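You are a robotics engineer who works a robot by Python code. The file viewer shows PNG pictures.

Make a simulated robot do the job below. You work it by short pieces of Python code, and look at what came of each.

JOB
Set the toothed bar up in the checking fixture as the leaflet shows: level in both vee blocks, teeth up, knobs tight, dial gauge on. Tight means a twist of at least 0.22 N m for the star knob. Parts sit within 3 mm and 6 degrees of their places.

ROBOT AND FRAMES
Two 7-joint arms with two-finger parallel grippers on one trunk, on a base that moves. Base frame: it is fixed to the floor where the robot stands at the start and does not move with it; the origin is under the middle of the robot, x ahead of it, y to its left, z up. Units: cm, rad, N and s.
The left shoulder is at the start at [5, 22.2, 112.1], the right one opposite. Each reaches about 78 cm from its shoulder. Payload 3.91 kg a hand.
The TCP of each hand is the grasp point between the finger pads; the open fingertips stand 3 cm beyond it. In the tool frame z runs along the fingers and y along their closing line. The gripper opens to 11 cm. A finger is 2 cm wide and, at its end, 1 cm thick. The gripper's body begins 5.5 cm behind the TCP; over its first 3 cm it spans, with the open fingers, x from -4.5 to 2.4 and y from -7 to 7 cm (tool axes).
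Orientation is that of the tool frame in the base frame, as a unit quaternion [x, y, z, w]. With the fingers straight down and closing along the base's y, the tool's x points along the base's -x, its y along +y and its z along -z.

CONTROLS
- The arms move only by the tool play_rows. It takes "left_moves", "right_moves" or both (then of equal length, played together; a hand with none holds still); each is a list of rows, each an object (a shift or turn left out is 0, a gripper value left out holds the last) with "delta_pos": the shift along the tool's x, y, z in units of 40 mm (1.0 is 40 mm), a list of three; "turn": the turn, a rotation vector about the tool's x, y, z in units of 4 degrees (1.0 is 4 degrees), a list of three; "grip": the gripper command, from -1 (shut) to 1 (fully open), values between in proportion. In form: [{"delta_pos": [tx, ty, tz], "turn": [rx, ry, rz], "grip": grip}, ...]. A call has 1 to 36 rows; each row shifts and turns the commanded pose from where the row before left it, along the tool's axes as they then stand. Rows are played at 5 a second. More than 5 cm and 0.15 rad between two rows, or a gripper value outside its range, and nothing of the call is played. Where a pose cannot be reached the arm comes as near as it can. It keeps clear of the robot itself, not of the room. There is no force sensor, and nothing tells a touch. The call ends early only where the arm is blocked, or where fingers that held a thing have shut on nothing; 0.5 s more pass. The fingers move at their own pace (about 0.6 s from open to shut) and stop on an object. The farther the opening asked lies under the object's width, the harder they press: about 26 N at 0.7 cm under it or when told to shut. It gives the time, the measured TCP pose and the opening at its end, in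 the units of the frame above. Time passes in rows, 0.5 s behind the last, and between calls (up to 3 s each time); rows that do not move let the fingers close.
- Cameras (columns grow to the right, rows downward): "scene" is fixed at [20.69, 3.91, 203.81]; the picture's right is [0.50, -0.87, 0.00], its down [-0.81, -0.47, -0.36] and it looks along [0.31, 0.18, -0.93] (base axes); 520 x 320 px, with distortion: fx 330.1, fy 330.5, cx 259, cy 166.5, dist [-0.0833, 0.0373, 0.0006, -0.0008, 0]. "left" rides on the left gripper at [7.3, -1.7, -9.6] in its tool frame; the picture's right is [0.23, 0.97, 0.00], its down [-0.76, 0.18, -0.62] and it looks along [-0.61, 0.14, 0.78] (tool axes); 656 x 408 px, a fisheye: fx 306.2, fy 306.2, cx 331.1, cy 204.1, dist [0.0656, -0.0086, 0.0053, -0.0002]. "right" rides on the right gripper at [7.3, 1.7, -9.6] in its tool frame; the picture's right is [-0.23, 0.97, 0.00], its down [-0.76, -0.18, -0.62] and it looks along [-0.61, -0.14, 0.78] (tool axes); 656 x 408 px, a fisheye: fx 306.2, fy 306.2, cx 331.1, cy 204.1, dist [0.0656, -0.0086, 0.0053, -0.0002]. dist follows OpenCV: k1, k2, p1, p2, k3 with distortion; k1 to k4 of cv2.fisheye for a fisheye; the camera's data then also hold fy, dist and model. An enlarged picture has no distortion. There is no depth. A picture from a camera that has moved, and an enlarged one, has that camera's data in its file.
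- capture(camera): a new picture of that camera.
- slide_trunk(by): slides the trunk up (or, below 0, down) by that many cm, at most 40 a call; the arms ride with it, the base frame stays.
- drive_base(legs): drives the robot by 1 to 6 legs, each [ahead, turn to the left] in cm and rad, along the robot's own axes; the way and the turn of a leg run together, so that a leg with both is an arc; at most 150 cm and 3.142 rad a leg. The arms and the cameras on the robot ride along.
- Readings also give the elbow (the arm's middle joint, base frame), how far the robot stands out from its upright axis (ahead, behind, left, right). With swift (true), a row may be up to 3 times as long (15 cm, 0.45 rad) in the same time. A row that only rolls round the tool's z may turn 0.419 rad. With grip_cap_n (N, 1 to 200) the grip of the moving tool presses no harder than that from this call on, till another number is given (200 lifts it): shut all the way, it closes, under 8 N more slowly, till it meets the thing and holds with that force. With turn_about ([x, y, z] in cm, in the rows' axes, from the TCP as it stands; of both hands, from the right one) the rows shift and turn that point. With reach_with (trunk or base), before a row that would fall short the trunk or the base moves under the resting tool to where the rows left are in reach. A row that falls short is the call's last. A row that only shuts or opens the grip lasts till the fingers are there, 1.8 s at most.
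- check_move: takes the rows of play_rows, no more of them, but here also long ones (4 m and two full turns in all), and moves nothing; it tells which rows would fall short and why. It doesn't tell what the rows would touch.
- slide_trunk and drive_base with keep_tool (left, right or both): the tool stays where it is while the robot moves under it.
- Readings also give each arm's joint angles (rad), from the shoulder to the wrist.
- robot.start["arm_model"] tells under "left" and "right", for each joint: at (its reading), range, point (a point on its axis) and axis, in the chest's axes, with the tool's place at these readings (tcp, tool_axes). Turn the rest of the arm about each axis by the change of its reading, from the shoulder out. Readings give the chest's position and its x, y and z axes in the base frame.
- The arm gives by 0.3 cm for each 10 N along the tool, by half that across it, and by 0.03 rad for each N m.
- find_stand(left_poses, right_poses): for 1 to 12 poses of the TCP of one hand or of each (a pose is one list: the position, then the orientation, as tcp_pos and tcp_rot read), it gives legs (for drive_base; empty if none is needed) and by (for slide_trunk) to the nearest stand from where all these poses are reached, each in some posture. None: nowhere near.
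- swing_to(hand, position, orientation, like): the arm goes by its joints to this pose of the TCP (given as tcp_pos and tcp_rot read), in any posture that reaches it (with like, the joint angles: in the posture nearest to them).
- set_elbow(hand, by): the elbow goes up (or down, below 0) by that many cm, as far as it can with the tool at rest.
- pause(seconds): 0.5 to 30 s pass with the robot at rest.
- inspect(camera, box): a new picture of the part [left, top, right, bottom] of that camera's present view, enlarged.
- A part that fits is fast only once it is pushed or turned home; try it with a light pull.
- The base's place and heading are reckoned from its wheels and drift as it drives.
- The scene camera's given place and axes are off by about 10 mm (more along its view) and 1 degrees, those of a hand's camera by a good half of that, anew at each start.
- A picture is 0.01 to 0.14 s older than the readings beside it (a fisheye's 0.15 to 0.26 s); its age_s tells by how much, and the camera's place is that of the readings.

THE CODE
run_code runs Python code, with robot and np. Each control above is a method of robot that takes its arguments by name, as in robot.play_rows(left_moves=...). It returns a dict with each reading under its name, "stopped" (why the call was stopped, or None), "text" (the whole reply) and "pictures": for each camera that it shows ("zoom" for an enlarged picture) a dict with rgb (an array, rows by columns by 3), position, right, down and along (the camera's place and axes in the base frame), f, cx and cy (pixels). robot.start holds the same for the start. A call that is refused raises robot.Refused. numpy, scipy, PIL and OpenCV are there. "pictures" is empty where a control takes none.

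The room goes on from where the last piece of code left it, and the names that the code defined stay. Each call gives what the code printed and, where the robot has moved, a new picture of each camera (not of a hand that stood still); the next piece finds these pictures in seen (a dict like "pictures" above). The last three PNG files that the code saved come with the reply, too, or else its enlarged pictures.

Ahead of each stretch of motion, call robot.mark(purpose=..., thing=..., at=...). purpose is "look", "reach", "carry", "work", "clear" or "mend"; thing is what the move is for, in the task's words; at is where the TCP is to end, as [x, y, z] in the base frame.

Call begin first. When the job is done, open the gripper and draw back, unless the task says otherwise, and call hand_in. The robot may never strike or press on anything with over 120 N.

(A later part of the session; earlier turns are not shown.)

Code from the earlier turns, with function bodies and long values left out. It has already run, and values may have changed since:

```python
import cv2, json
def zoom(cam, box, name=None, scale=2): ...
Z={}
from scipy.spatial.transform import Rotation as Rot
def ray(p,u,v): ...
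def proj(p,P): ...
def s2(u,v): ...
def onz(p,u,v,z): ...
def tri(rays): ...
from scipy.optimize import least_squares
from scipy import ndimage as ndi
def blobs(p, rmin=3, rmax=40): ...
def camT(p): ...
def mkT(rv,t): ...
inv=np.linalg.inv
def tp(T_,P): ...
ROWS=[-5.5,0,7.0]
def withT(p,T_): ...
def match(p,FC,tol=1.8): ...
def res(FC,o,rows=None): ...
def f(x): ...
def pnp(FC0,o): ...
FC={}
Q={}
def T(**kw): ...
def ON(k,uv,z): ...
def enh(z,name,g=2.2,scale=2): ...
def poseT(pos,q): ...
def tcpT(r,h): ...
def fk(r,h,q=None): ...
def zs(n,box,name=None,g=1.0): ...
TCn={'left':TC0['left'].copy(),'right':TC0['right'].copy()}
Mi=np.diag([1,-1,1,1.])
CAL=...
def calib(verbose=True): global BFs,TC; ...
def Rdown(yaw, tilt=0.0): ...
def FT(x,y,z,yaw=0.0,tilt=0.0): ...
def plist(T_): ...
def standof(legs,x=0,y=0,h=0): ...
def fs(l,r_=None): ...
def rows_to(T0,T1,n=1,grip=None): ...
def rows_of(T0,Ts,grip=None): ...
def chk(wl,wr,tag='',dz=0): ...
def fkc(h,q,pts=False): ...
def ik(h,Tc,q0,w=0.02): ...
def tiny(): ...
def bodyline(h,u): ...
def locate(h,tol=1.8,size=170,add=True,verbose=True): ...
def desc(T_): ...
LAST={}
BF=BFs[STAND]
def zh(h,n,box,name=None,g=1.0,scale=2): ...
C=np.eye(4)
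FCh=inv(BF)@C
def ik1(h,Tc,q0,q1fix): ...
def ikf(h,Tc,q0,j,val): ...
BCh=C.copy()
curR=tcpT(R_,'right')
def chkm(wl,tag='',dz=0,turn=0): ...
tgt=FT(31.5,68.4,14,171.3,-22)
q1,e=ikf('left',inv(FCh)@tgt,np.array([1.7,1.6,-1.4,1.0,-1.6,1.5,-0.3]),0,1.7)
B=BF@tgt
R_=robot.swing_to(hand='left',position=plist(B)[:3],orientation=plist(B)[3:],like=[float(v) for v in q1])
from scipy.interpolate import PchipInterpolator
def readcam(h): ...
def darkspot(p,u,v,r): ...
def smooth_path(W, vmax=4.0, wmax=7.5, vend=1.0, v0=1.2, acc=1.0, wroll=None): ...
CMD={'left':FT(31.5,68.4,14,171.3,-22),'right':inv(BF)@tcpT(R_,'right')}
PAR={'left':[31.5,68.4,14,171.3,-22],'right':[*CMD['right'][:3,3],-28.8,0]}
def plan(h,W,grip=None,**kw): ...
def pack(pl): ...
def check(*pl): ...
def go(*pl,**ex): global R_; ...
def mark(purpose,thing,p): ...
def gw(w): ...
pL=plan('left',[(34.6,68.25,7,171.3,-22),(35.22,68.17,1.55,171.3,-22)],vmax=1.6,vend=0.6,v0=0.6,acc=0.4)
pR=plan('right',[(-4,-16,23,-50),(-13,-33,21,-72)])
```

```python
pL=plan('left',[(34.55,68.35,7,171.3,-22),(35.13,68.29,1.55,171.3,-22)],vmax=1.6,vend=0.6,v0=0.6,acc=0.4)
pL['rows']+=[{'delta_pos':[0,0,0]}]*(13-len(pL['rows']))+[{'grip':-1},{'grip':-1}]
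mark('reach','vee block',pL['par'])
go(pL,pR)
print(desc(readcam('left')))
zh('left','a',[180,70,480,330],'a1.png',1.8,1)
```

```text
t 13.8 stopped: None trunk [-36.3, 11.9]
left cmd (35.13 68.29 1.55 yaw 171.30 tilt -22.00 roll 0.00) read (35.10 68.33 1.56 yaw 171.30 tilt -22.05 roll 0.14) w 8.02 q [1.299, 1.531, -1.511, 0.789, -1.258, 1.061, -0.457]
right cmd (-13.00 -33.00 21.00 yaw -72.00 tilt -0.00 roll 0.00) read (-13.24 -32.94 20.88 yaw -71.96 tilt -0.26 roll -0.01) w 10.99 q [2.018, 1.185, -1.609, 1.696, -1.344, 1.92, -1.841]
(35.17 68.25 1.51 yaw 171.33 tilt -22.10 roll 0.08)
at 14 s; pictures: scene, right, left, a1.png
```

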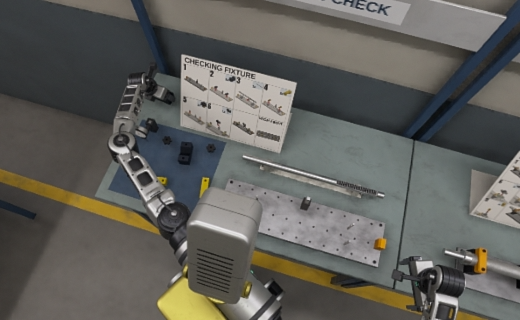

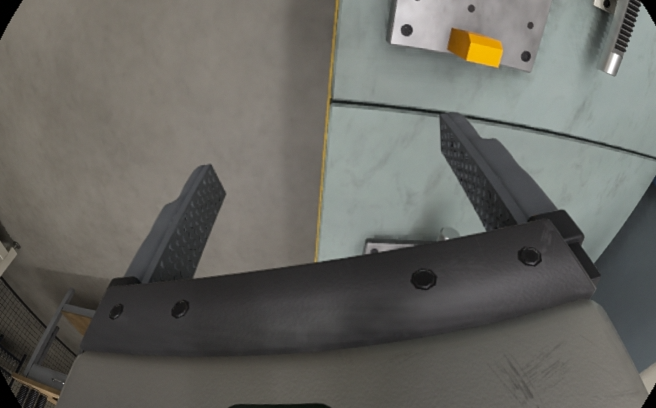

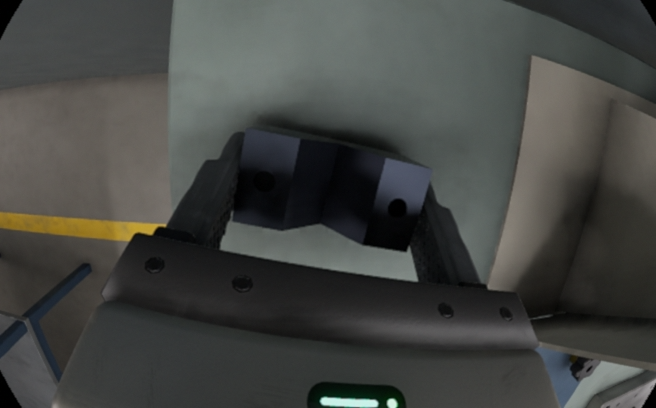

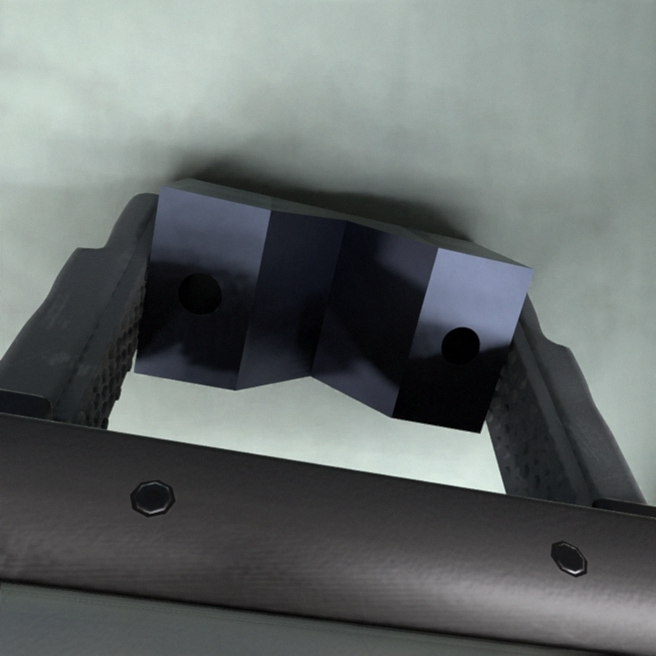

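```python
pL=plan('left',[(34.3,68.4,9,171.3,-22),(28,65.5,18,168,-22),(22,48,18,148,-22),(18,24,17.5,122,-22),(6,-5,17,98,-22),(0.6,-15.6,14.5,90.5,-22),(0,-16.5,12.3,90,-22)])
if check(pL):
    mark('carry','vee block',[0,-16.5,3.75]); go(pL)
    locate('left')
    zh('left','a',[220,75,440,295],'a1.png',2.0,2)
```

```text
31 rows: every row is in reach
t 20.6 stopped: None trunk [-36.3, 11.9]
left cmd (-0.00 -16.50 12.30 yaw 90.00 tilt -22.00 roll -0.00) read (-0.05 -16.58 12.19 yaw 90.28 tilt -21.78 roll 0.06) w 8.02 q [1.651, -0.07, -1.468, 1.335, -1.646, 1.325, 0.356]
left holes 6 rms 0.11 TCP (-0.07 -16.58 12.28 yaw 90.07 tilt -21.81 roll -0.01) vs reading [-0.093 -0.033 -0.007] [ 0.087 -0.015  0.01 ]
at 21 s; pictures: scene, left, a1.png
```

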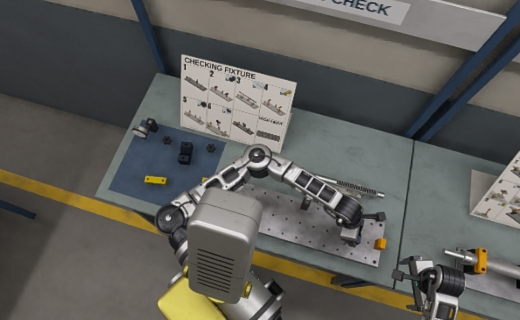

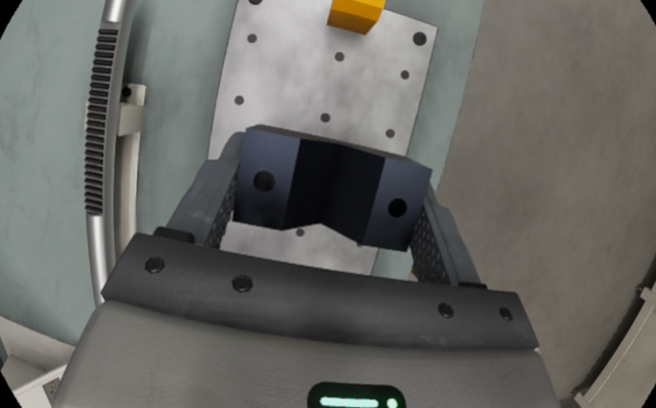

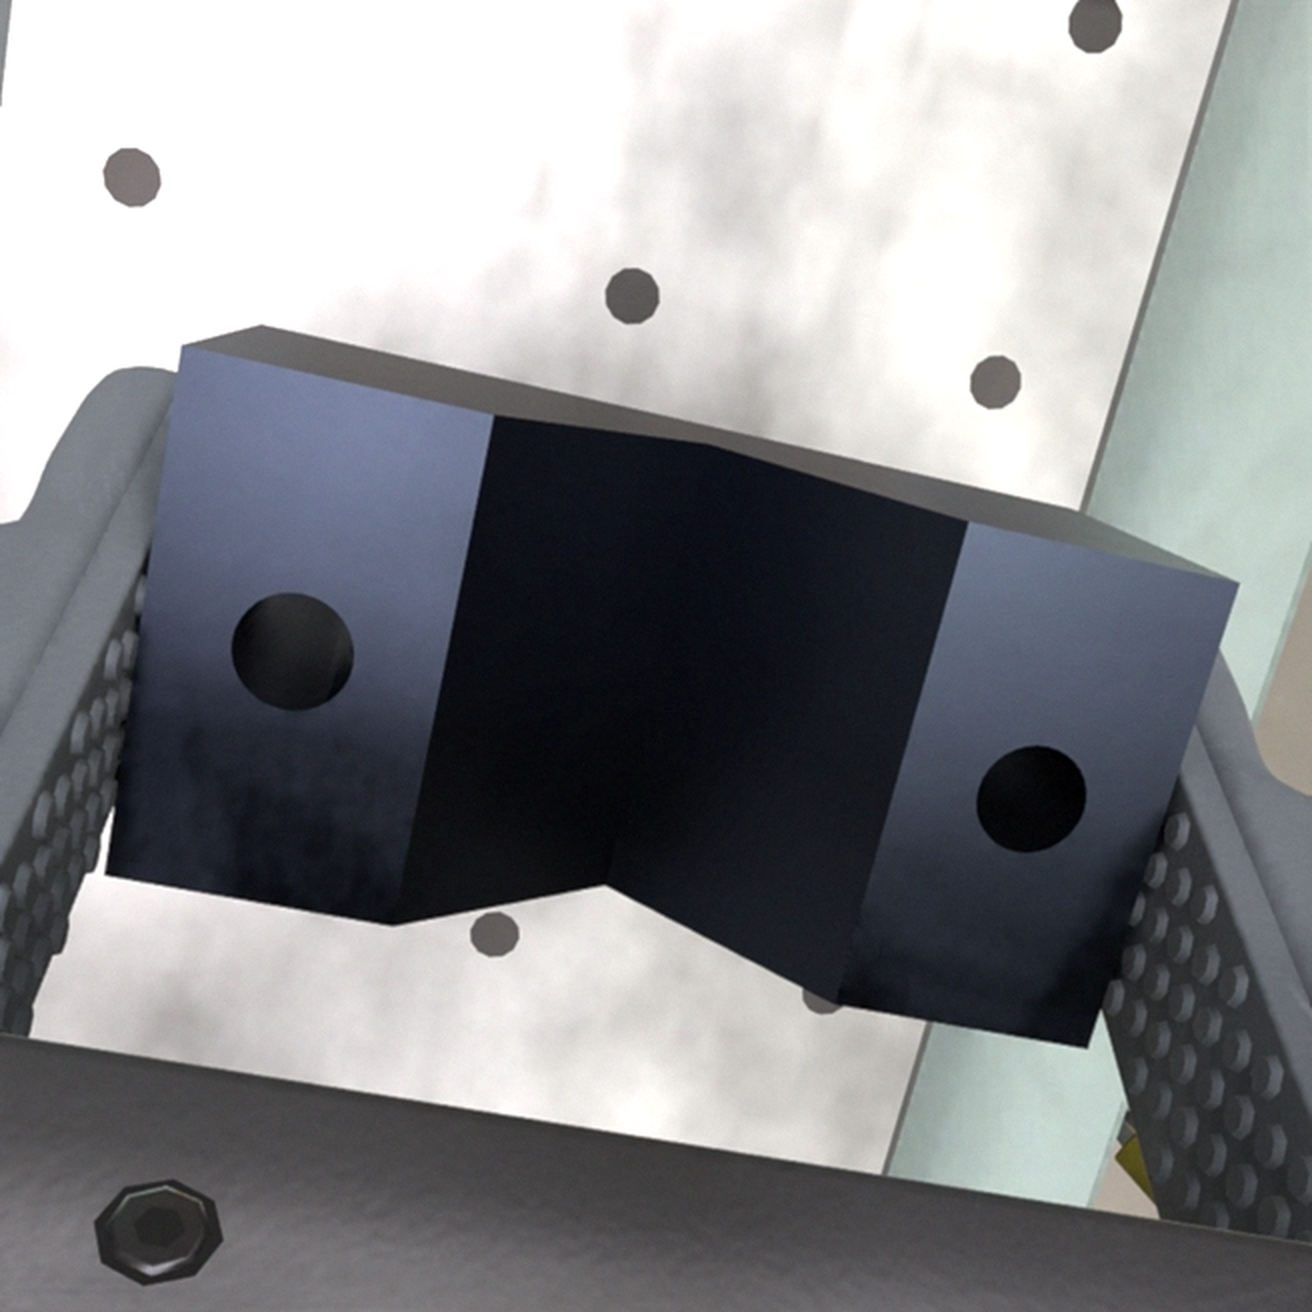

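```python
def addholes(h,n,uvs):
    o=list(LAST[h]['o'])
    for uv in uvs:
        u,v=s2(*uv); P=onz(withT(Z[n],FC[h]),u,v,0); i=int(np.argmin([abs(P[0]-x) for x in ROWS])); j=int(round(P[1]/5)); print('hole',P[:2])
        o.append((i,j,(u-Z[n]['cx'])/Z[n]['f'],(v-Z[n]['cy'])/Z[n]['f'],Z[n]['f']))
    FC[h],o,e=pnp(FC[h],np.array(o)); LAST[h]['o']=o; Q[n]=withT(Z[n],FC[h]); print(len(o),e,desc(FC[h]@inv(TC[h])))
def fitobj(n,model,uvs,T0,p0=(),prior=None):
    uv=np.array([s2(*x) for x in uvs])
    def f(x):
        r=(proj(Q[n],tp(T0@mkT(x[:3],x[3:6]),np.array(model(*x[6:]),float)))-uv).ravel()
        return r if prior is None else np.r_[r,prior(x)]
    s=least_squares(f,np.r_[np.zeros(6),p0],loss='soft_l1',f_scale=0.7)
    T_=T0@mkT(s.x[:3],s.x[3:6]); print('obj pos',T_[:3,3],'rot deg',np.degrees(Rot.from_matrix(T_[:3,:3]).as_rotvec()),'par',s.x[6:],'res',np.round(s.fun,1)); return T_
addholes('left','a',[(495,934)])
vm=lambda a,b,H,w:[(4,-w,H),(4,-w,0),(-4,-w,H),(-4,-w,0),(4,w,H),(-4,w,H),(a,-w,H),(-a,-w,H),(a,w,H),(-a,w,H),(0,-w,b),(0,w,b),(2.9,0,H),(-2.9,0,H)]
FO=fitobj('a',vm,[(182,346),(261,325),(1239,583),(1078,509),(105,874),(1088,1049),(495,415),(968,521),(396,926),(837,1004),(710,445),(606,884),(293,651),(1031,799)],mkT([0,0,0],[0,-17,8.5]),(1.8,2.2,4,2))
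print(tp(FO,[[2.9,0,0],[-2.9,0,0]]))
print('pin bases',ON('rR',(596,494),0),ON('rR',(792,716),0),ON('sR',(407,364),0),ON('sR',(441,187),0))
for zz in (6.8,): print(ON('rR',(496,784),zz),ON('sR',(464,327),zz),ON('lR',(501,767),zz))
for zz in (7.5,7.6): print(ON('rR',(718,1048),zz),ON('sR',(507,137),zz))
```

```text
hole [ -0.014 -10.013]
10 0.14152104379649916 (-0.05 -16.60 12.29 yaw 90.07 tilt -21.71 roll 0.05)
obj pos [ -0.097 -17.085   8.639] rot deg [0.323 0.197 0.01 ] par [1.792 2.067 3.869 1.998] res [ 0.  -0.2  0.1 -0.1  0.7 -0.2 -0.1  0.6  0.3  0.2  0.1 -0.3 -0.1  0.3  0.   0.3 -0.8 -0.2 -1.6 -0.3 -0.6 -0.6  0.2  0.3  0.3  0.4  0.4  0. ]
[[  2.803 -17.084   8.629]
 [ -2.997 -17.085   8.649]]
pin bases [ -2.894 -16.938   0.   ] [  2.868 -16.921   0.   ] [ -2.944 -16.994   0.   ] [  2.863 -16.958   0.   ]
[ -2.846 -17.063   6.8  ] [ -2.914 -16.959   6.8  ] [ -2.888 -17.029   6.8  ]
[  2.971 -17.055   7.5  ] [  2.87 -16.98   7.5 ]
[  2.88 -16.97   7.6 ] [  2.841 -16.957   7.6  ]
at 21 s; pictures: none, as the robot has not moved
```

```python
CO=inv(FC['left'])@FO   # object in camera frame
def planT(h,Ts,grip=None):
    e=Rot.from_matrix(Ts[-1][:3,:3]@np.diag([-1,1,-1.])).as_euler('ZYX',degrees=True)
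    yaw=PAR[h][3]; prev=CMD[h]
    for T_ in Ts:
        yaw+=np.degrees(Rot.from_matrix(T_[:3,:3]@prev[:3,:3].T).as_rotvec()[2]); prev=T_
    yaw=e[0]+360*round((yaw-e[0])/360)
    return dict(h=h,rows=rows_of(CMD[h],Ts,grip),T=Ts[-1],par=[*Ts[-1][:3,3],yaw,-e[1]],Ts=Ts)
def lerp(T0,T1,fr):
    rv=Rot.from_matrix(T0[:3,:3].T@T1[:3,:3]).as_rotvec(); out=[]
    for t in fr:
        T_=np.eye(4);T_[:3,:3]=T0[:3,:3]@Rot.from_rotvec(rv*t).as_matrix();T_[:3,3]=T0[:3,3]+(T1[:3,3]-T0[:3,3])*t; out.append(T_)
    return out
def tr(x,y,z): return mkT([0,0,0],[x,y,z])
def odesc(T_): return 'pos %s rot %s'%(T_[:3,3],np.degrees(Rot.from_matrix(T_[:3,:3]).as_rotvec()))
D=tr(0,-17,7.9)@inv(FO)
go(planT('left',lerp(CMD['left'],D@CMD['left'],[0.6,1])))
locate('left',size=130); FO=FC['left']@CO; print(odesc(FO)); tiny()
```

```text
t 21.9 stopped: None trunk [-36.3, 11.9]
left cmd (0.08 -16.39 11.56 yaw 89.91 tilt -22.32 roll -0.21) read (0.09 -16.31 11.57 yaw 90.08 tilt -22.12 roll -0.10) w 8.02 q [1.639, -0.059, -1.478, 1.353, -1.66, 1.309, 0.363]
left holes 7 rms 0.10 TCP (0.11 -16.45 11.52 yaw 90.05 tilt -22.07 roll -0.03) vs reading [-0.047 -0.078 -0.037] [0.052 0.015 0.052]
pos [  0.069 -16.958   7.865] rot [-0.036  0.127  0.014]
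at 22 s; pictures: scene, left, t.png
```

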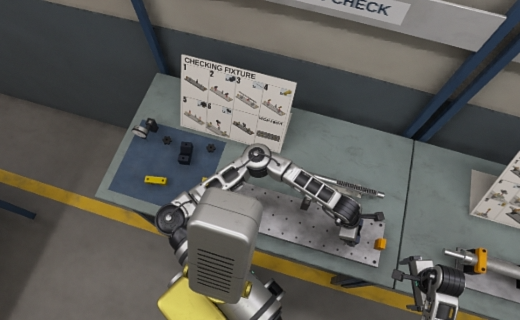

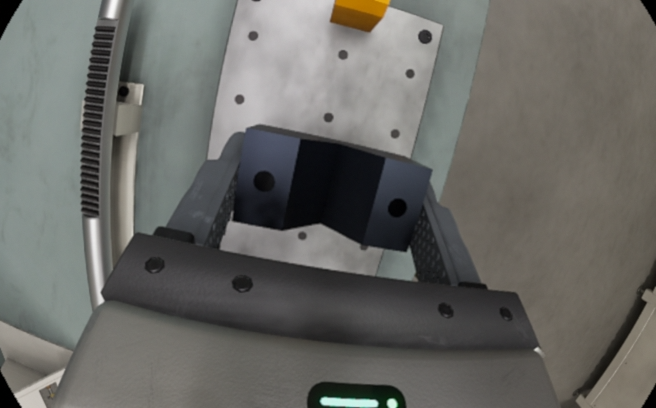

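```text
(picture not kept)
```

```python
T1=tr(-0.06,-0.035,-0.2)@CMD['left']
go(planT('left',[T1]+[tr(0,0,-d)@T1 for d in (0.35,0.7,1.05,1.4)]))
locate('left',size=130); FO=FC['left']@CO; print(odesc(FO)); zh('left','b',[220,75,440,295],'a1.png',2.0,1)
```

```text
t 23.2 stopped: None trunk [-36.3, 11.9]
left cmd (0.02 -16.43 9.96 yaw 89.91 tilt -22.32 roll -0.21) read (-0.06 -16.46 9.92 yaw 90.33 tilt -22.22 roll -0.12) w 8.02 q [1.613, -0.056, -1.501, 1.365, -1.686, 1.283, 0.375]
left holes 8 rms 0.15 TCP (-0.04 -16.45 10.31 yaw 90.06 tilt -22.28 roll -0.12) vs reading [-0.131  0.054  0.346] [0.034 0.026 0.024]
pos [ -0.067 -16.964   6.657] rot [-0.239  0.042  0.065]
at 23 s; pictures: scene, left, a1.png
```

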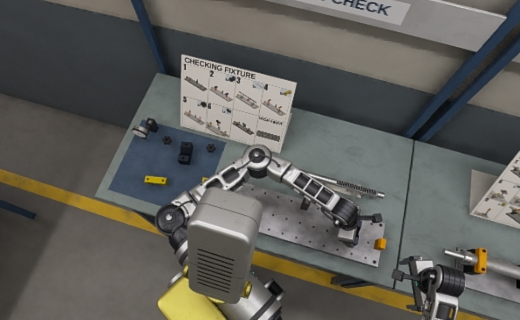

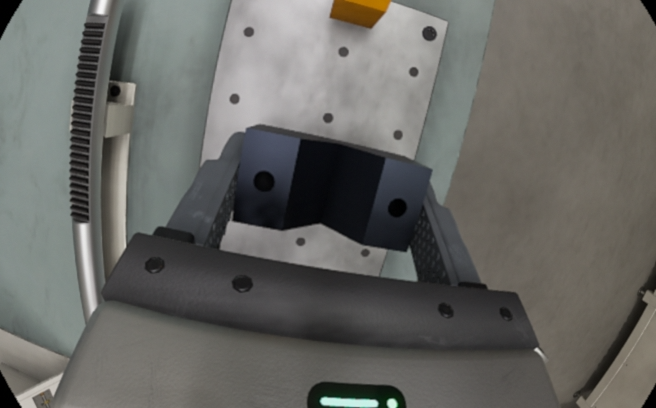

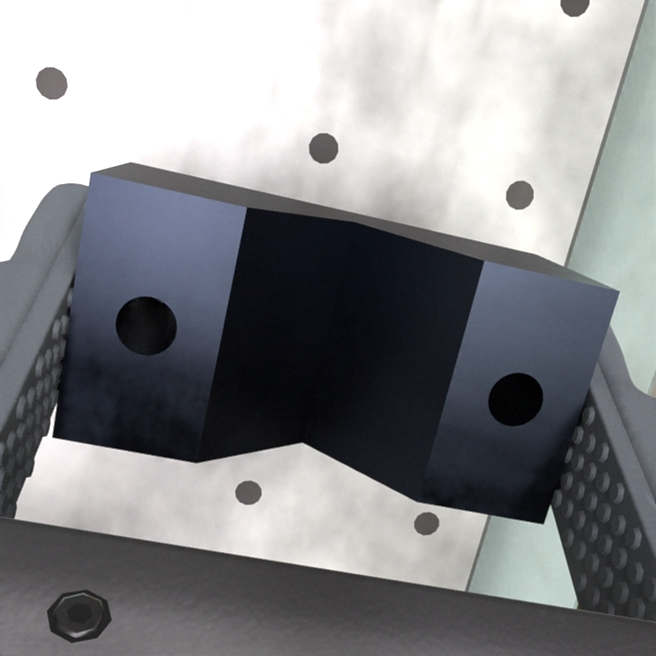

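```python
def step(h,d,n=1):
    return go(planT(h,lerp(CMD[h],tr(*d)@CMD[h],np.arange(1,n+1)/n)))
step('left',(0.07,-0.03,0))
locate('left',size=130,add=False); FO=FC['left']@CO; print(odesc(FO)); tiny()
CAL.pop()
```

```text
t 23.5 stopped: None trunk [-36.3, 11.9]
left cmd (0.09 -16.46 9.96 yaw 89.91 tilt -22.32 roll -0.21) read (-0.06 -16.46 9.92 yaw 90.33 tilt -22.22 roll -0.12) w 8.02 q [1.613, -0.058, -1.501, 1.365, -1.686, 1.283, 0.375]
left holes 8 rms 0.15 TCP (-0.03 -16.45 9.99 yaw 90.08 tilt -22.20 roll -0.18) vs reading [-0.128  0.055  0.029] [ 0.083 -0.022  0.088]
pos [ -0.061 -16.961   6.34 ] rot [-0.162 -0.011  0.102]
at 24 s; pictures: scene, t.png
```

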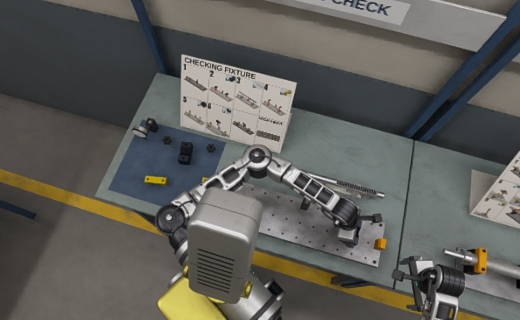

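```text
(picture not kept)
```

```python
p=robot.capture(camera='left')['pictures']['left']; print(p['age_s'])
locate('left',size=130,add=False); FO=FC['left']@CO; print(odesc(FO)); tiny()
```

```text
0.184
left holes 8 rms 0.15 TCP (-0.03 -16.45 9.99 yaw 90.08 tilt -22.20 roll -0.18) vs reading [-0.128  0.055  0.029] [ 0.083 -0.022  0.088]
pos [ -0.061 -16.961   6.34 ] rot [-0.162 -0.011  0.102]
at 24 s; pictures: t.png
```

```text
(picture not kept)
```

```python
def down(h,ds,dxy=(0,0),still=1):
    T0=CMD[h]; Ts=[tr(dxy[0],dxy[1],-d)@T0 for d in np.cumsum(ds)]; return planT(h,Ts+[Ts[-1]]*still)
go(down('left',[0.6,0.9,1.0,1.0,1.0,0.8,0.5,0.3]))
locate('left',size=130,add=False); FO=FC['left']@CO; print(odesc(FO)); zh('left','b',[220,75,440,295],'a1.png',2.0,1)
```

```text
t 25.4 stopped: None trunk [-36.3, 11.9]
left cmd (0.09 -16.46 3.86 yaw 89.91 tilt -22.32 roll -0.21) read (0.18 -16.49 3.88 yaw 90.25 tilt -22.12 roll -0.07) w 8.02 q [1.511, -0.056, -1.585, 1.363, -1.77, 1.189, 0.384]
left holes 5 rms 0.10 TCP (0.03 -16.45 4.09 yaw 90.01 tilt -22.10 roll -0.05) vs reading [ 0.01  -0.027  0.19 ] [0.145 0.053 0.01 ]
pos [ -0.002 -16.958   0.434] rot [-0.059  0.104 -0.014]
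at 25 s; pictures: scene, left, a1.png
```

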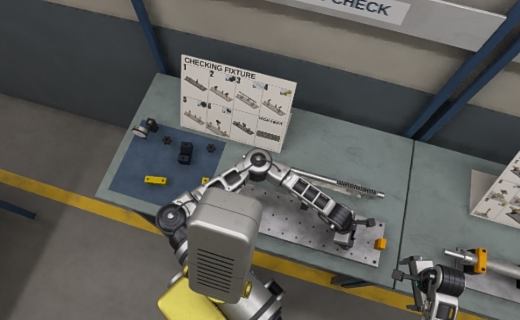

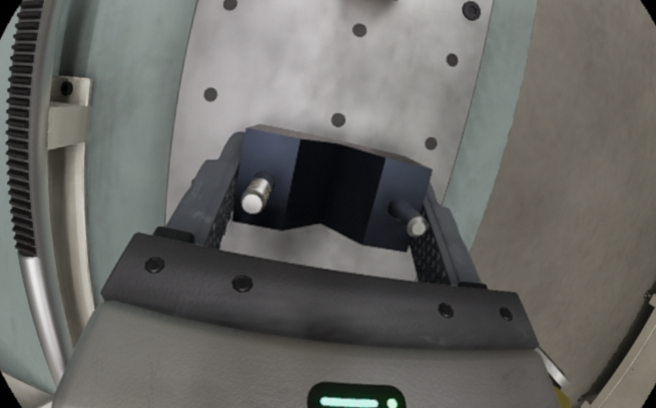

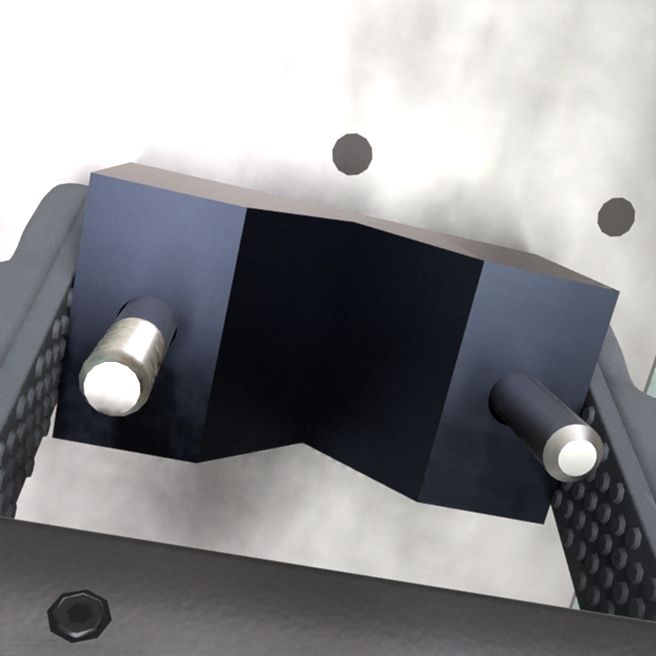

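```python
locate('left',size=130,add=False); FO=FC['left']@CO; print(odesc(FO))
d=FO[2,3]+0.08
go(down('left',[d*0.6,d*0.4],still=1))
locate('left',size=130,add=False); FO=FC['left']@CO; print(odesc(FO)); tiny()
```

```text
left holes 5 rms 0.10 TCP (0.03 -16.45 4.09 yaw 90.01 tilt -22.10 roll -0.05) vs reading [ 0.01  -0.026  0.19 ] [0.145 0.053 0.01 ]
pos [ -0.002 -16.958   0.434] rot [-0.06   0.103 -0.014]
t 26.1 stopped: None trunk [-36.3, 11.9]
left cmd (0.09 -16.46 3.34 yaw 89.91 tilt -22.32 roll -0.21) read (0.20 -16.50 3.68 yaw 90.25 tilt -22.12 roll -0.07) w 8.02 q [1.508, -0.056, -1.587, 1.36, -1.772, 1.185, 0.382]
left holes 5 rms 0.17 TCP (0.02 -16.44 3.74 yaw 90.07 tilt -22.16 roll 0.03) vs reading [-0.062  0.069  0.107] [0.161 0.09  0.03 ]
pos [ -0.022 -16.953   0.088] rot [-0.127  0.18   0.021]
at 26 s; pictures: scene, t.png
```

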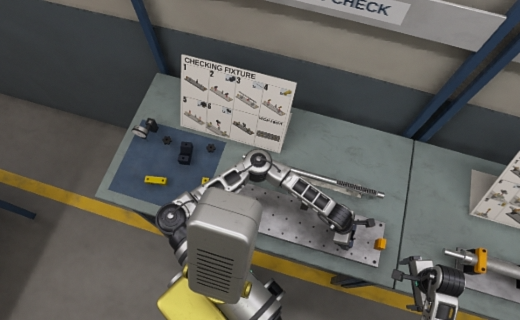

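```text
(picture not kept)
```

```python
mark('clear','vee block',[2,-12,16])
pL=plan('left',[(0.1,-16.3,10.5,90,-20),(2,-12,16,88,-10)],grip=1.0)
pL['rows']=[{'grip':1.0}]+pL['rows']
if check(pL):
    go(pL)
    mark('reach','vee block',[13.5,49.2,1.3])
    R_=robot.drive_base(legs=[[0,0.436]]); print(R_['text'])
```

```text
9 rows: every row is in reach
t 29.2 stopped: None trunk [-36.3, 11.9]
left cmd (2.00 -12.00 16.00 yaw 88.00 tilt -10.00 roll 0.00) read (2.01 -12.05 15.95 yaw 88.08 tilt -9.96 roll -0.07) w 11.0 q [1.744, -0.042, -1.429, 1.281, -1.485, 1.578, 0.239]
time_s: 31.0
left_tcp_pos: [60.22, 11.02, 104.09]
left_tcp_rot: [0.894, -0.438, 0.079, 0.038]
left_gripper_width: 11.0
left_joint angles: [1.744, -0.04, -1.429, 1.283, -1.485, 1.576, 0.239]
left_elbow: [45.05, 38.8, 117.38]
right_tcp_pos: [62.08, -14.81, 108.93]
right_tcp_rot: [0.277, 0.961, 0.002, -0.002]
right_gripper_width: 10.99
right_joint angles: [2.018, 1.185, -1.609, 1.693, -1.344, 1.922, -1.843]
right_elbow: [40.95, -31.54, 117.8]
trunk travel left (down, up): [-36.3, 12.0]
robot x, y, heading: [14.66, 13.54, 0.185]
stands out: [50.7, 29.3, 29.3, 55.1]
chest position: [14.96, 13.4, 112.15]
chest axes: [[0.9819, 0.1897, 0.0001], [-0.1897, 0.9819, 0.0003], [-0.0001, -0.0003, 1.0]]
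at 31 s; pictures: scene, right, left
```

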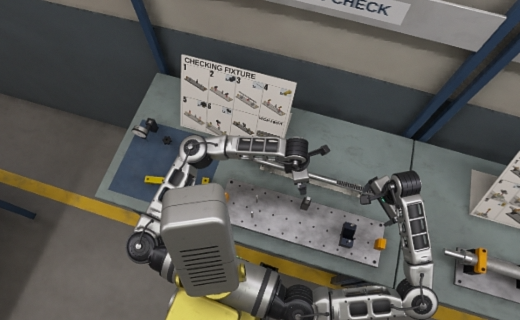

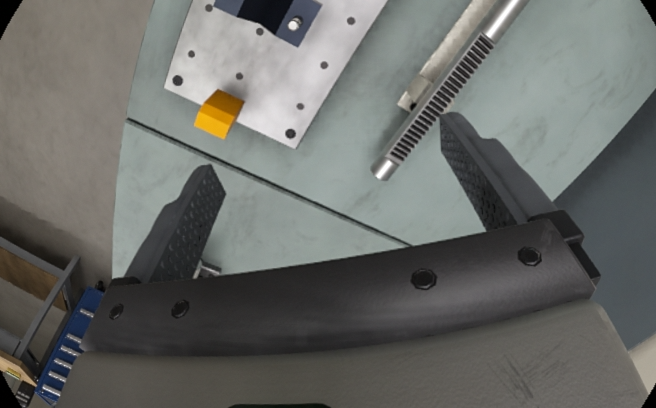

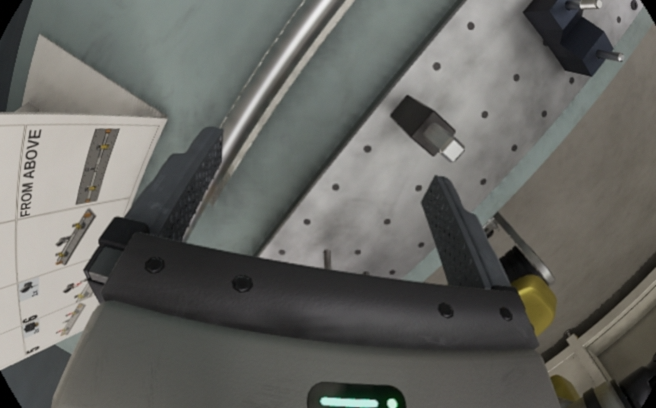

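```python
STAND=2
FL=locate('left');FR=locate('right'); calib(); BF=BFs[STAND]
def setcmd(h,T_):
    e=Rot.from_matrix(T_[:3,:3]@np.diag([-1,1,-1.])).as_euler('ZYX',degrees=True)
    CMD[h]=T_; PAR[h]=[*T_[:3,3],e[0]+360*round((PAR[h][3]-e[0])/360),-e[1]]; print(h,desc(T_),PAR[h][3])
for h in ('left','right'): setcmd(h,FC[h]@inv(TC[h]))
zh('right','teeth',[365,20,535,190],'a1.png',1.3,2)
zh('left','post',[380,80,480,180],'a2.png',1.5,2)
```

```text
left holes 21 rms 0.12 TCP (12.10 5.17 16.01 yaw 113.26 tilt -10.10 roll -0.03) vs reading [ 0.005 -0.073 -0.059] [-0.041  0.02  -0.167]
right holes 6 rms 0.05 TCP (7.32 -20.05 20.95 yaw -46.55 tilt -0.30 roll 0.00) vs reading [-0.08   0.207 -0.017] [-0.09  -0.047 -0.102]
[-0.001  0.006 -0.009  0.694 -0.208 -0.659  0.002  0.005  0.004 -0.474  0.167  0.061  0.963 88.024 50.037  2.511  0.245 49.83   2.994  0.248 49.823  2.997
  0.252]
[ 0.3 -0.1 -0.1 -0.1  0.3  0.6  0.2  0.   0.1  0.3  0.8  0.1 -0.6 -0.1 -0.9 -0.4]
[[ 0.1  0.4 -1.1 -0.2 -0.1  0.4]
 [-0.1 -0.4 -0.5 -0.5  0.1 -0.4]
 [ 1.6  0.3  0.   0.2  0.3 -0.3]
 [-1.5  0.4  0.9 -0.1 -0.1  1.3]
 [ 0.5  0.3  0.4  0.1 -0.4 -0.3]
 [-0.1  0.   0.5 -0.2  0.3 -0. ]]
left (12.11 5.17 16.01 yaw 113.23 tilt -10.11 roll -0.04) 113.22795253653494
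right (7.32 -20.05 20.95 yaw -46.56 tilt -0.29 roll 0.00) -46.55830446709005
at 31 s; pictures: a1.png, a2.png
```

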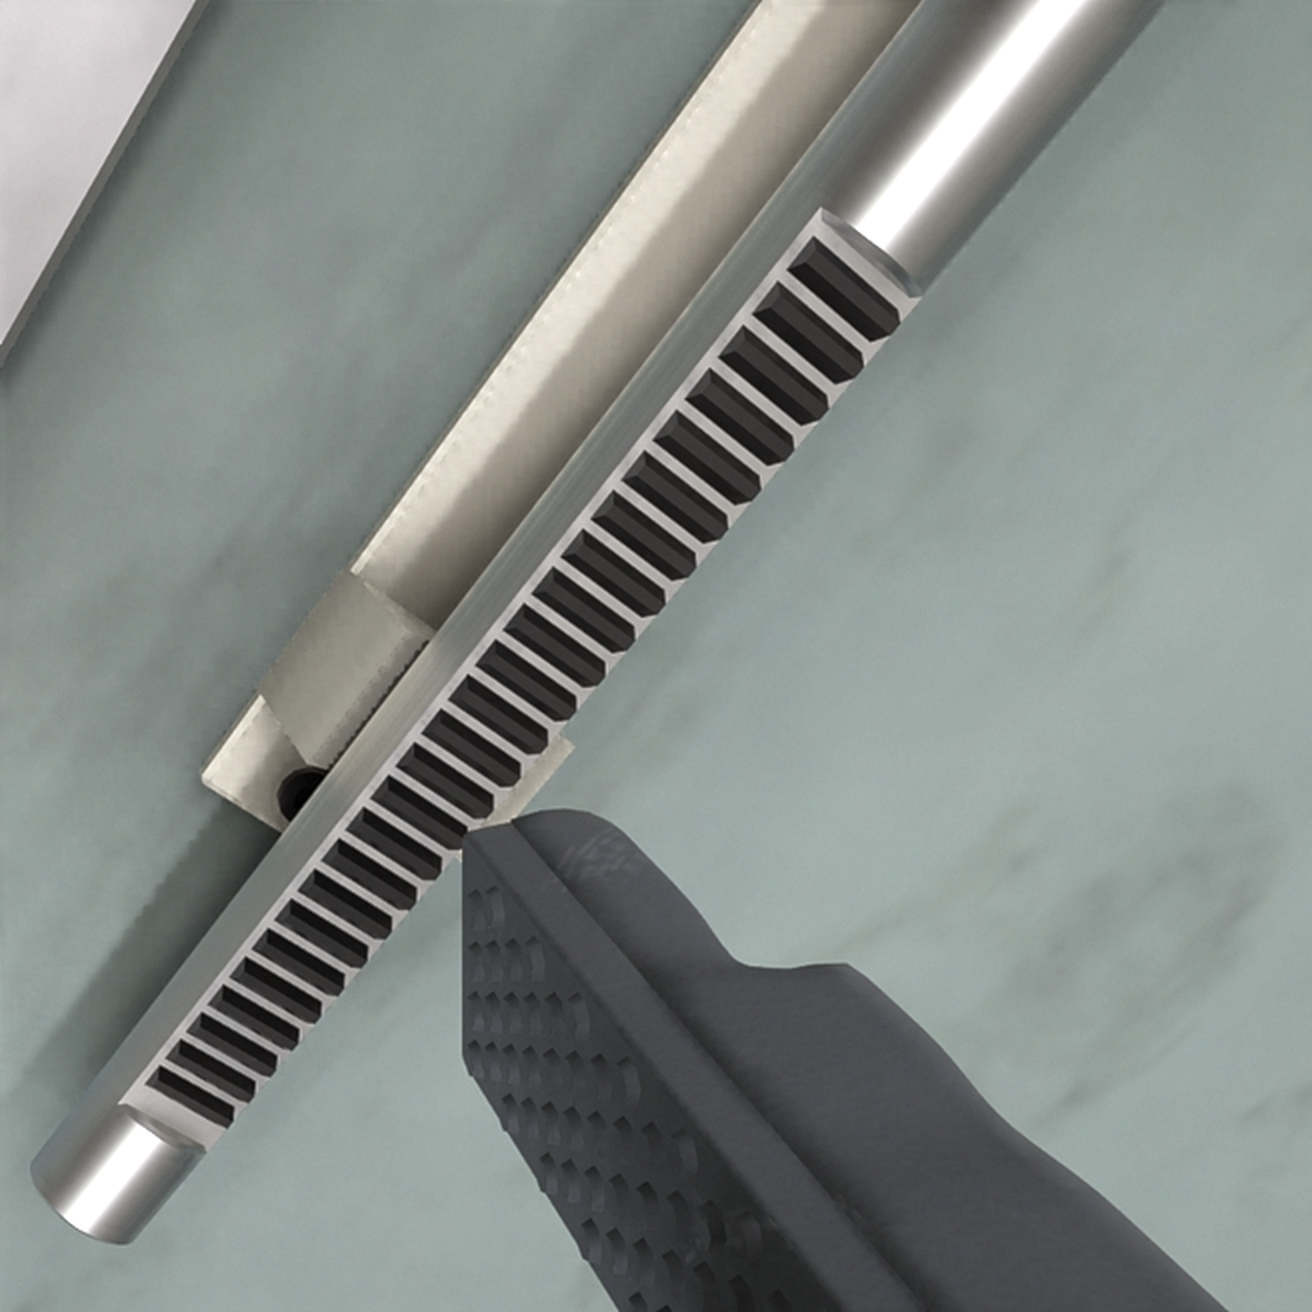

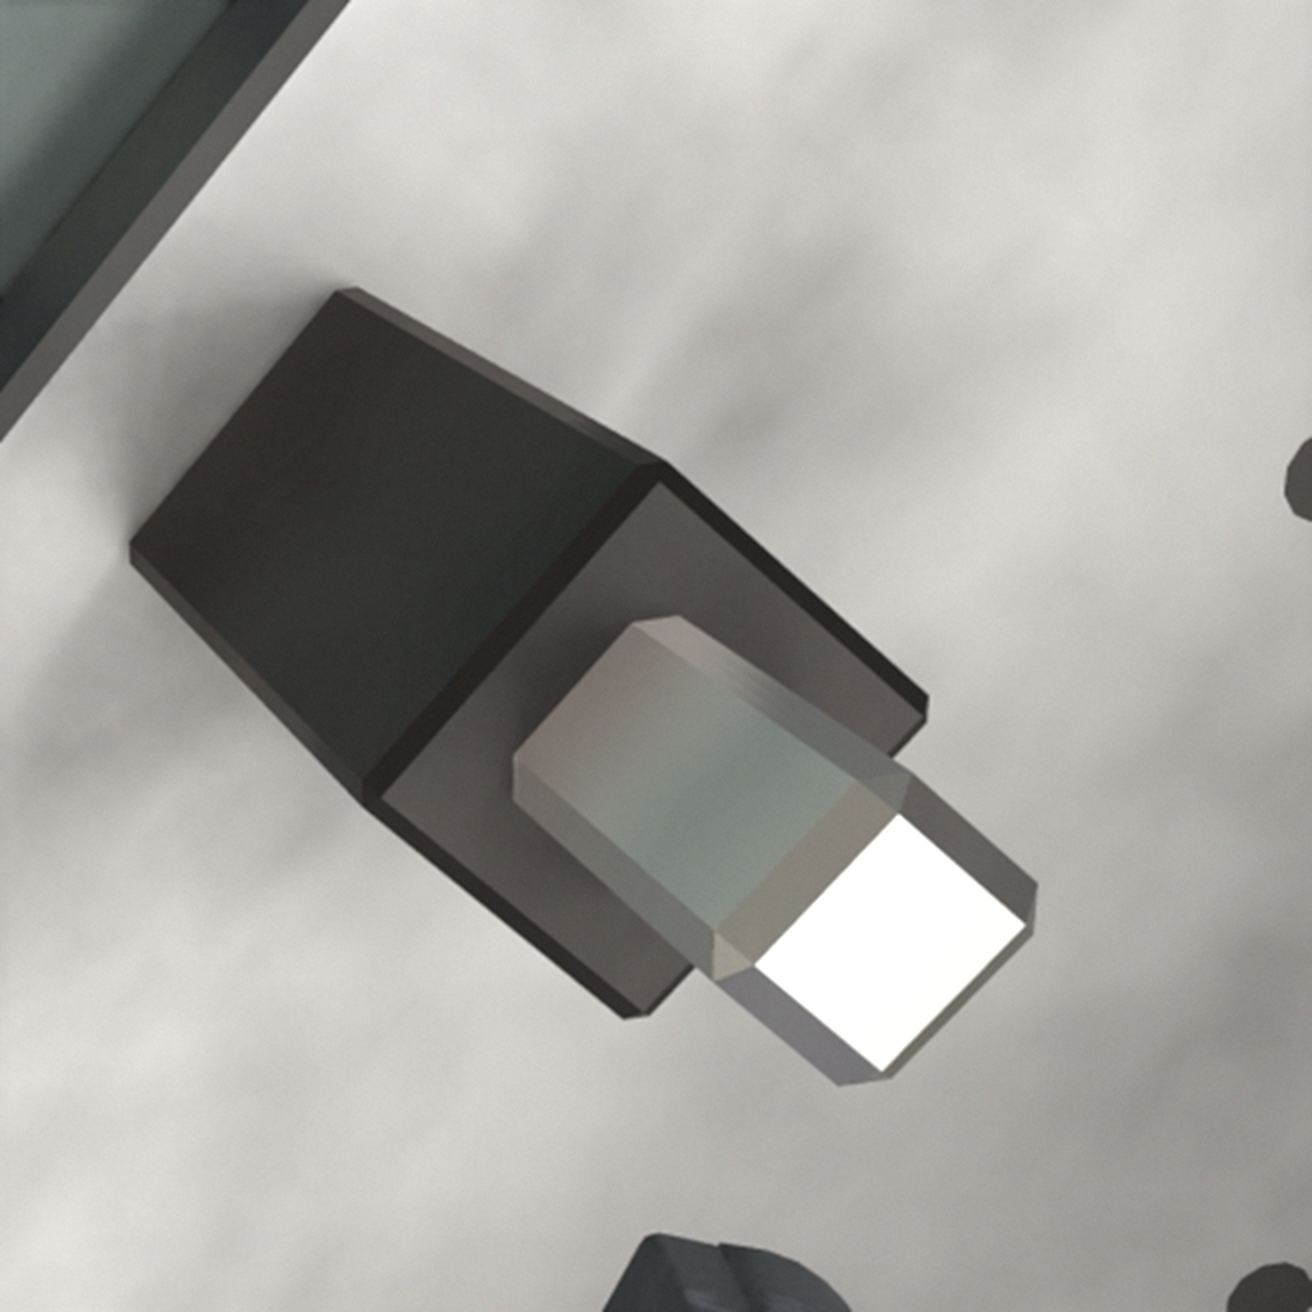

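```python
print('post top',T(post=(891,944),sM=(522,236)))
for uv in [(899,813),(1026,925),(882,1072),(754,964)]: print(ON('post',uv,10.4))
for uv in [(660,484),(922,719),(643,1011),(382,799),(633,623),(515,755),(678,615),(514,797)]: print(ON('post',uv,6.9))
print('flat',T(teeth=(823,208),sb2=(157,236)),T(teeth=(920,297),sb2=(174,165)),T(teeth=(118,1104),sb2=(767,407)),T(teeth=(207,1153),sb2=(779,333)))
pL=plan('left',[(14,25,14.5,106,-4),(13.6,46,10,101,0),(13.52,49.16,6,100.2),(13.52,49.16,1.4,100.2)],vend=0.6,acc=0.7)
pL['rows']+=[{'delta_pos':[0,0,0]},{'grip':-1},{'grip':-1}]
if check(pL):
    mark('reach','vee block',pL['par']); go(pL)
tiny()
```

```text
post top (array([ 6.157, -0.004, 10.525]), [0.0, 0.0])
[ 6.591 -0.513 10.4  ]
[ 5.574 -0.51  10.4  ]
[ 5.571  0.505 10.4  ]
[ 6.596  0.502 10.4  ]
[ 7.321 -1.177  6.9  ]
[ 4.953 -1.172  6.9  ]
[4.971 1.182 6.9  ]
[7.322 1.189 6.9  ]
[ 6.847 -0.507  6.9  ]
[6.847 0.497 6.9  ]
[ 6.659 -0.705  6.9  ]
[6.661 0.688 6.9  ]
flat (array([16.927, -8.925,  2.642]), [0.02, 0.02]) (array([18.927, -8.949,  2.625]), [0.0, 0.0]) (array([ 16.905, -24.511,   2.682]), [0.01, 0.01]) (array([ 18.908, -24.49 ,   2.732]), [0.02, 0.02])
22 rows: every row is in reach
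t 36.1 stopped: None trunk [-36.3, 12.0]
left cmd (13.52 49.16 1.40 yaw 100.20 tilt -0.00 roll 0.00) read (13.41 49.28 1.44 yaw 100.24 tilt 0.10 roll 0.06) w 7.97 q [1.445, 1.164, -1.532, 1.812, -1.639, 1.508, -0.684]
at 36 s; pictures: scene, left, t.png
```

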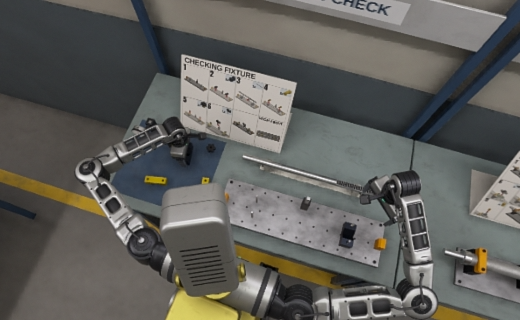

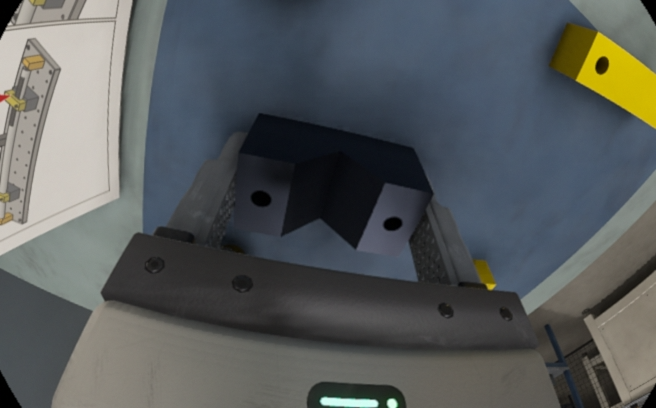

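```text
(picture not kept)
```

```python
STILL={'delta_pos':[0,0,0]}
pL=plan('left',[(13.2,48.5,7,100.2),(6,32,13.2,94),(0.4,18.4,13.2,90.2),(0,17,12.0,90)],vend=0.6,acc=0.8)
pL['rows']+=[STILL]*2
if check(pL):
    mark('carry','vee block',[0,17,3.6]); go(pL)
    locate('left',size=130)
    zh('left','a',[220,60,440,280],'a1.png',2.5,2)
```

```text
18 rows: every row is in reach
t 39.8 stopped: None trunk [-36.3, 12.0]
left cmd (-0.00 17.00 12.00 yaw 90.00 tilt -0.00 roll 0.00) read (-0.05 17.08 11.97 yaw 90.13 tilt 0.23 roll -0.11) w 7.98 q [1.712, 0.281, -1.454, 2.0, -1.382, 1.658, 0.227]
left holes 6 rms 0.07 TCP (-0.02 16.86 12.00 yaw 89.95 tilt 0.23 roll -0.06) vs reading [ 0.035 -0.112  0.063] [ 0.044  0.092 -0.103]
at 40 s; pictures: scene, left, a1.png
```

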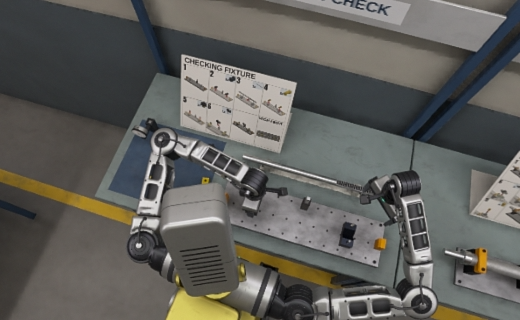

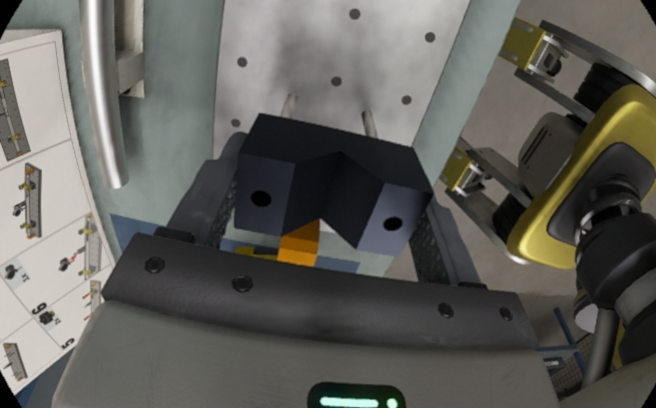

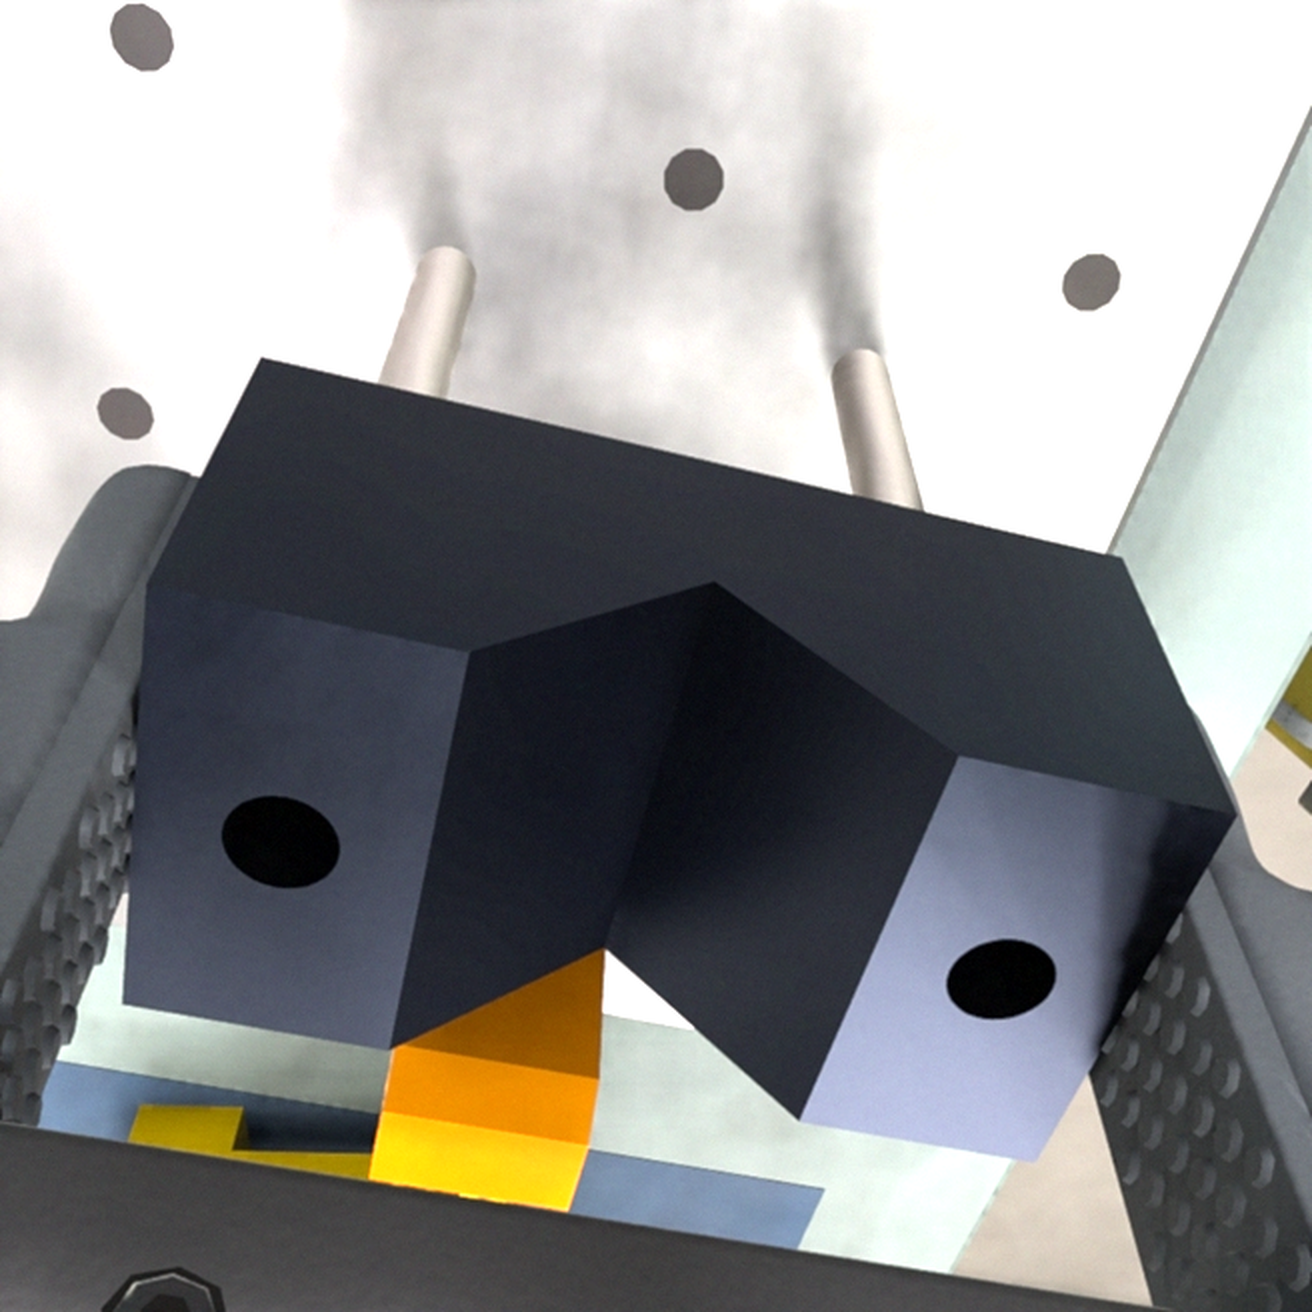

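```python
FO=fitobj('a',vm,[(147,585),(262,357),(1235,814),(1122,557),(123,1003),(1037,1162),(470,652),(959,756),(391,1049),(801,1121),(714,582),(605,947),(281,842),(1001,979)],mkT([0,0,0],[0,17,8.4]),(1.8,2.2,4,2))
print(tp(FO,[[2.9,0,0],[-2.9,0,0]]), ON('a',(445,276),0),ON('a',(859,375),0))
CO=inv(FC['left'])@FO
if np.linalg.norm(FO[:2,3]-[0,17])<0.5:
    D=tr(0,17,7.8)@inv(FO)
    go(planT('left',lerp(CMD['left'],D@CMD['left'],[0.7,1,1,1])))
    locate('left',size=130,add=False); FO=FC['left']@CO; print(odesc(FO))
tiny()
```

```text
obj pos [-0.056 17.009  8.288] rot deg [0.314 0.072 0.   ] par [1.798 2.236 4.034 1.989] res [ 0.  -0.2  0.2  0.1  1.1  0.1 -0.2  0.1  0.1 -0.  -0.2 -0.3 -0.3  0.3 -0.3 -0.3 -0.5  0.1 -0.4 -0.3  0.  -0.   0.1  0.   0.3  0.2  0.3  0.1]
[[ 2.844 17.009  8.285]
 [-2.956 17.009  8.292]] [ 2.916 16.997  0.   ] [-2.887 16.973  0.   ]
t 40.7 stopped: None trunk [-36.3, 12.0]
left cmd (0.05 17.01 11.51 yaw 90.00 tilt -0.31 roll -0.07) read (0.17 17.09 11.51 yaw 90.13 tilt -0.27 roll -0.21) w 7.98 q [1.702, 0.29, -1.463, 2.011, -1.4, 1.646, 0.225]
left holes 6 rms 0.08 TCP (0.02 16.92 11.49 yaw 89.93 tilt -0.30 roll -0.26) vs reading [-0.116 -0.348  0.05 ] [ 0.016 -0.042 -0.107]
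pos [ 0.002 17.04   7.777] rot [-0.224 -0.13  -0.018]
at 41 s; pictures: scene, left, t.png
```

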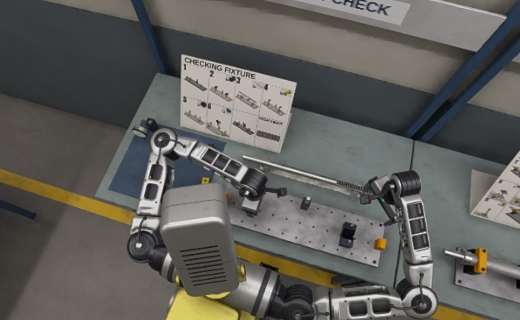

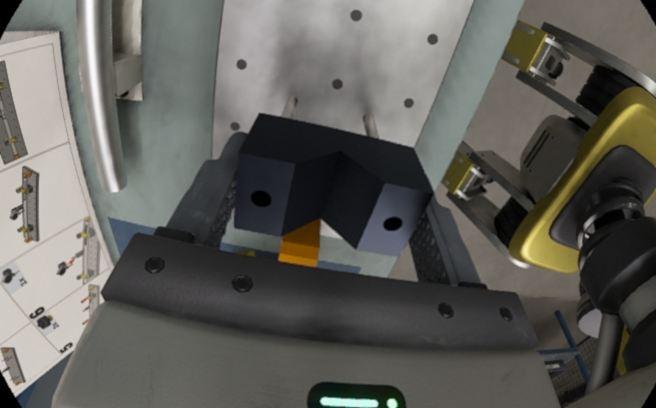

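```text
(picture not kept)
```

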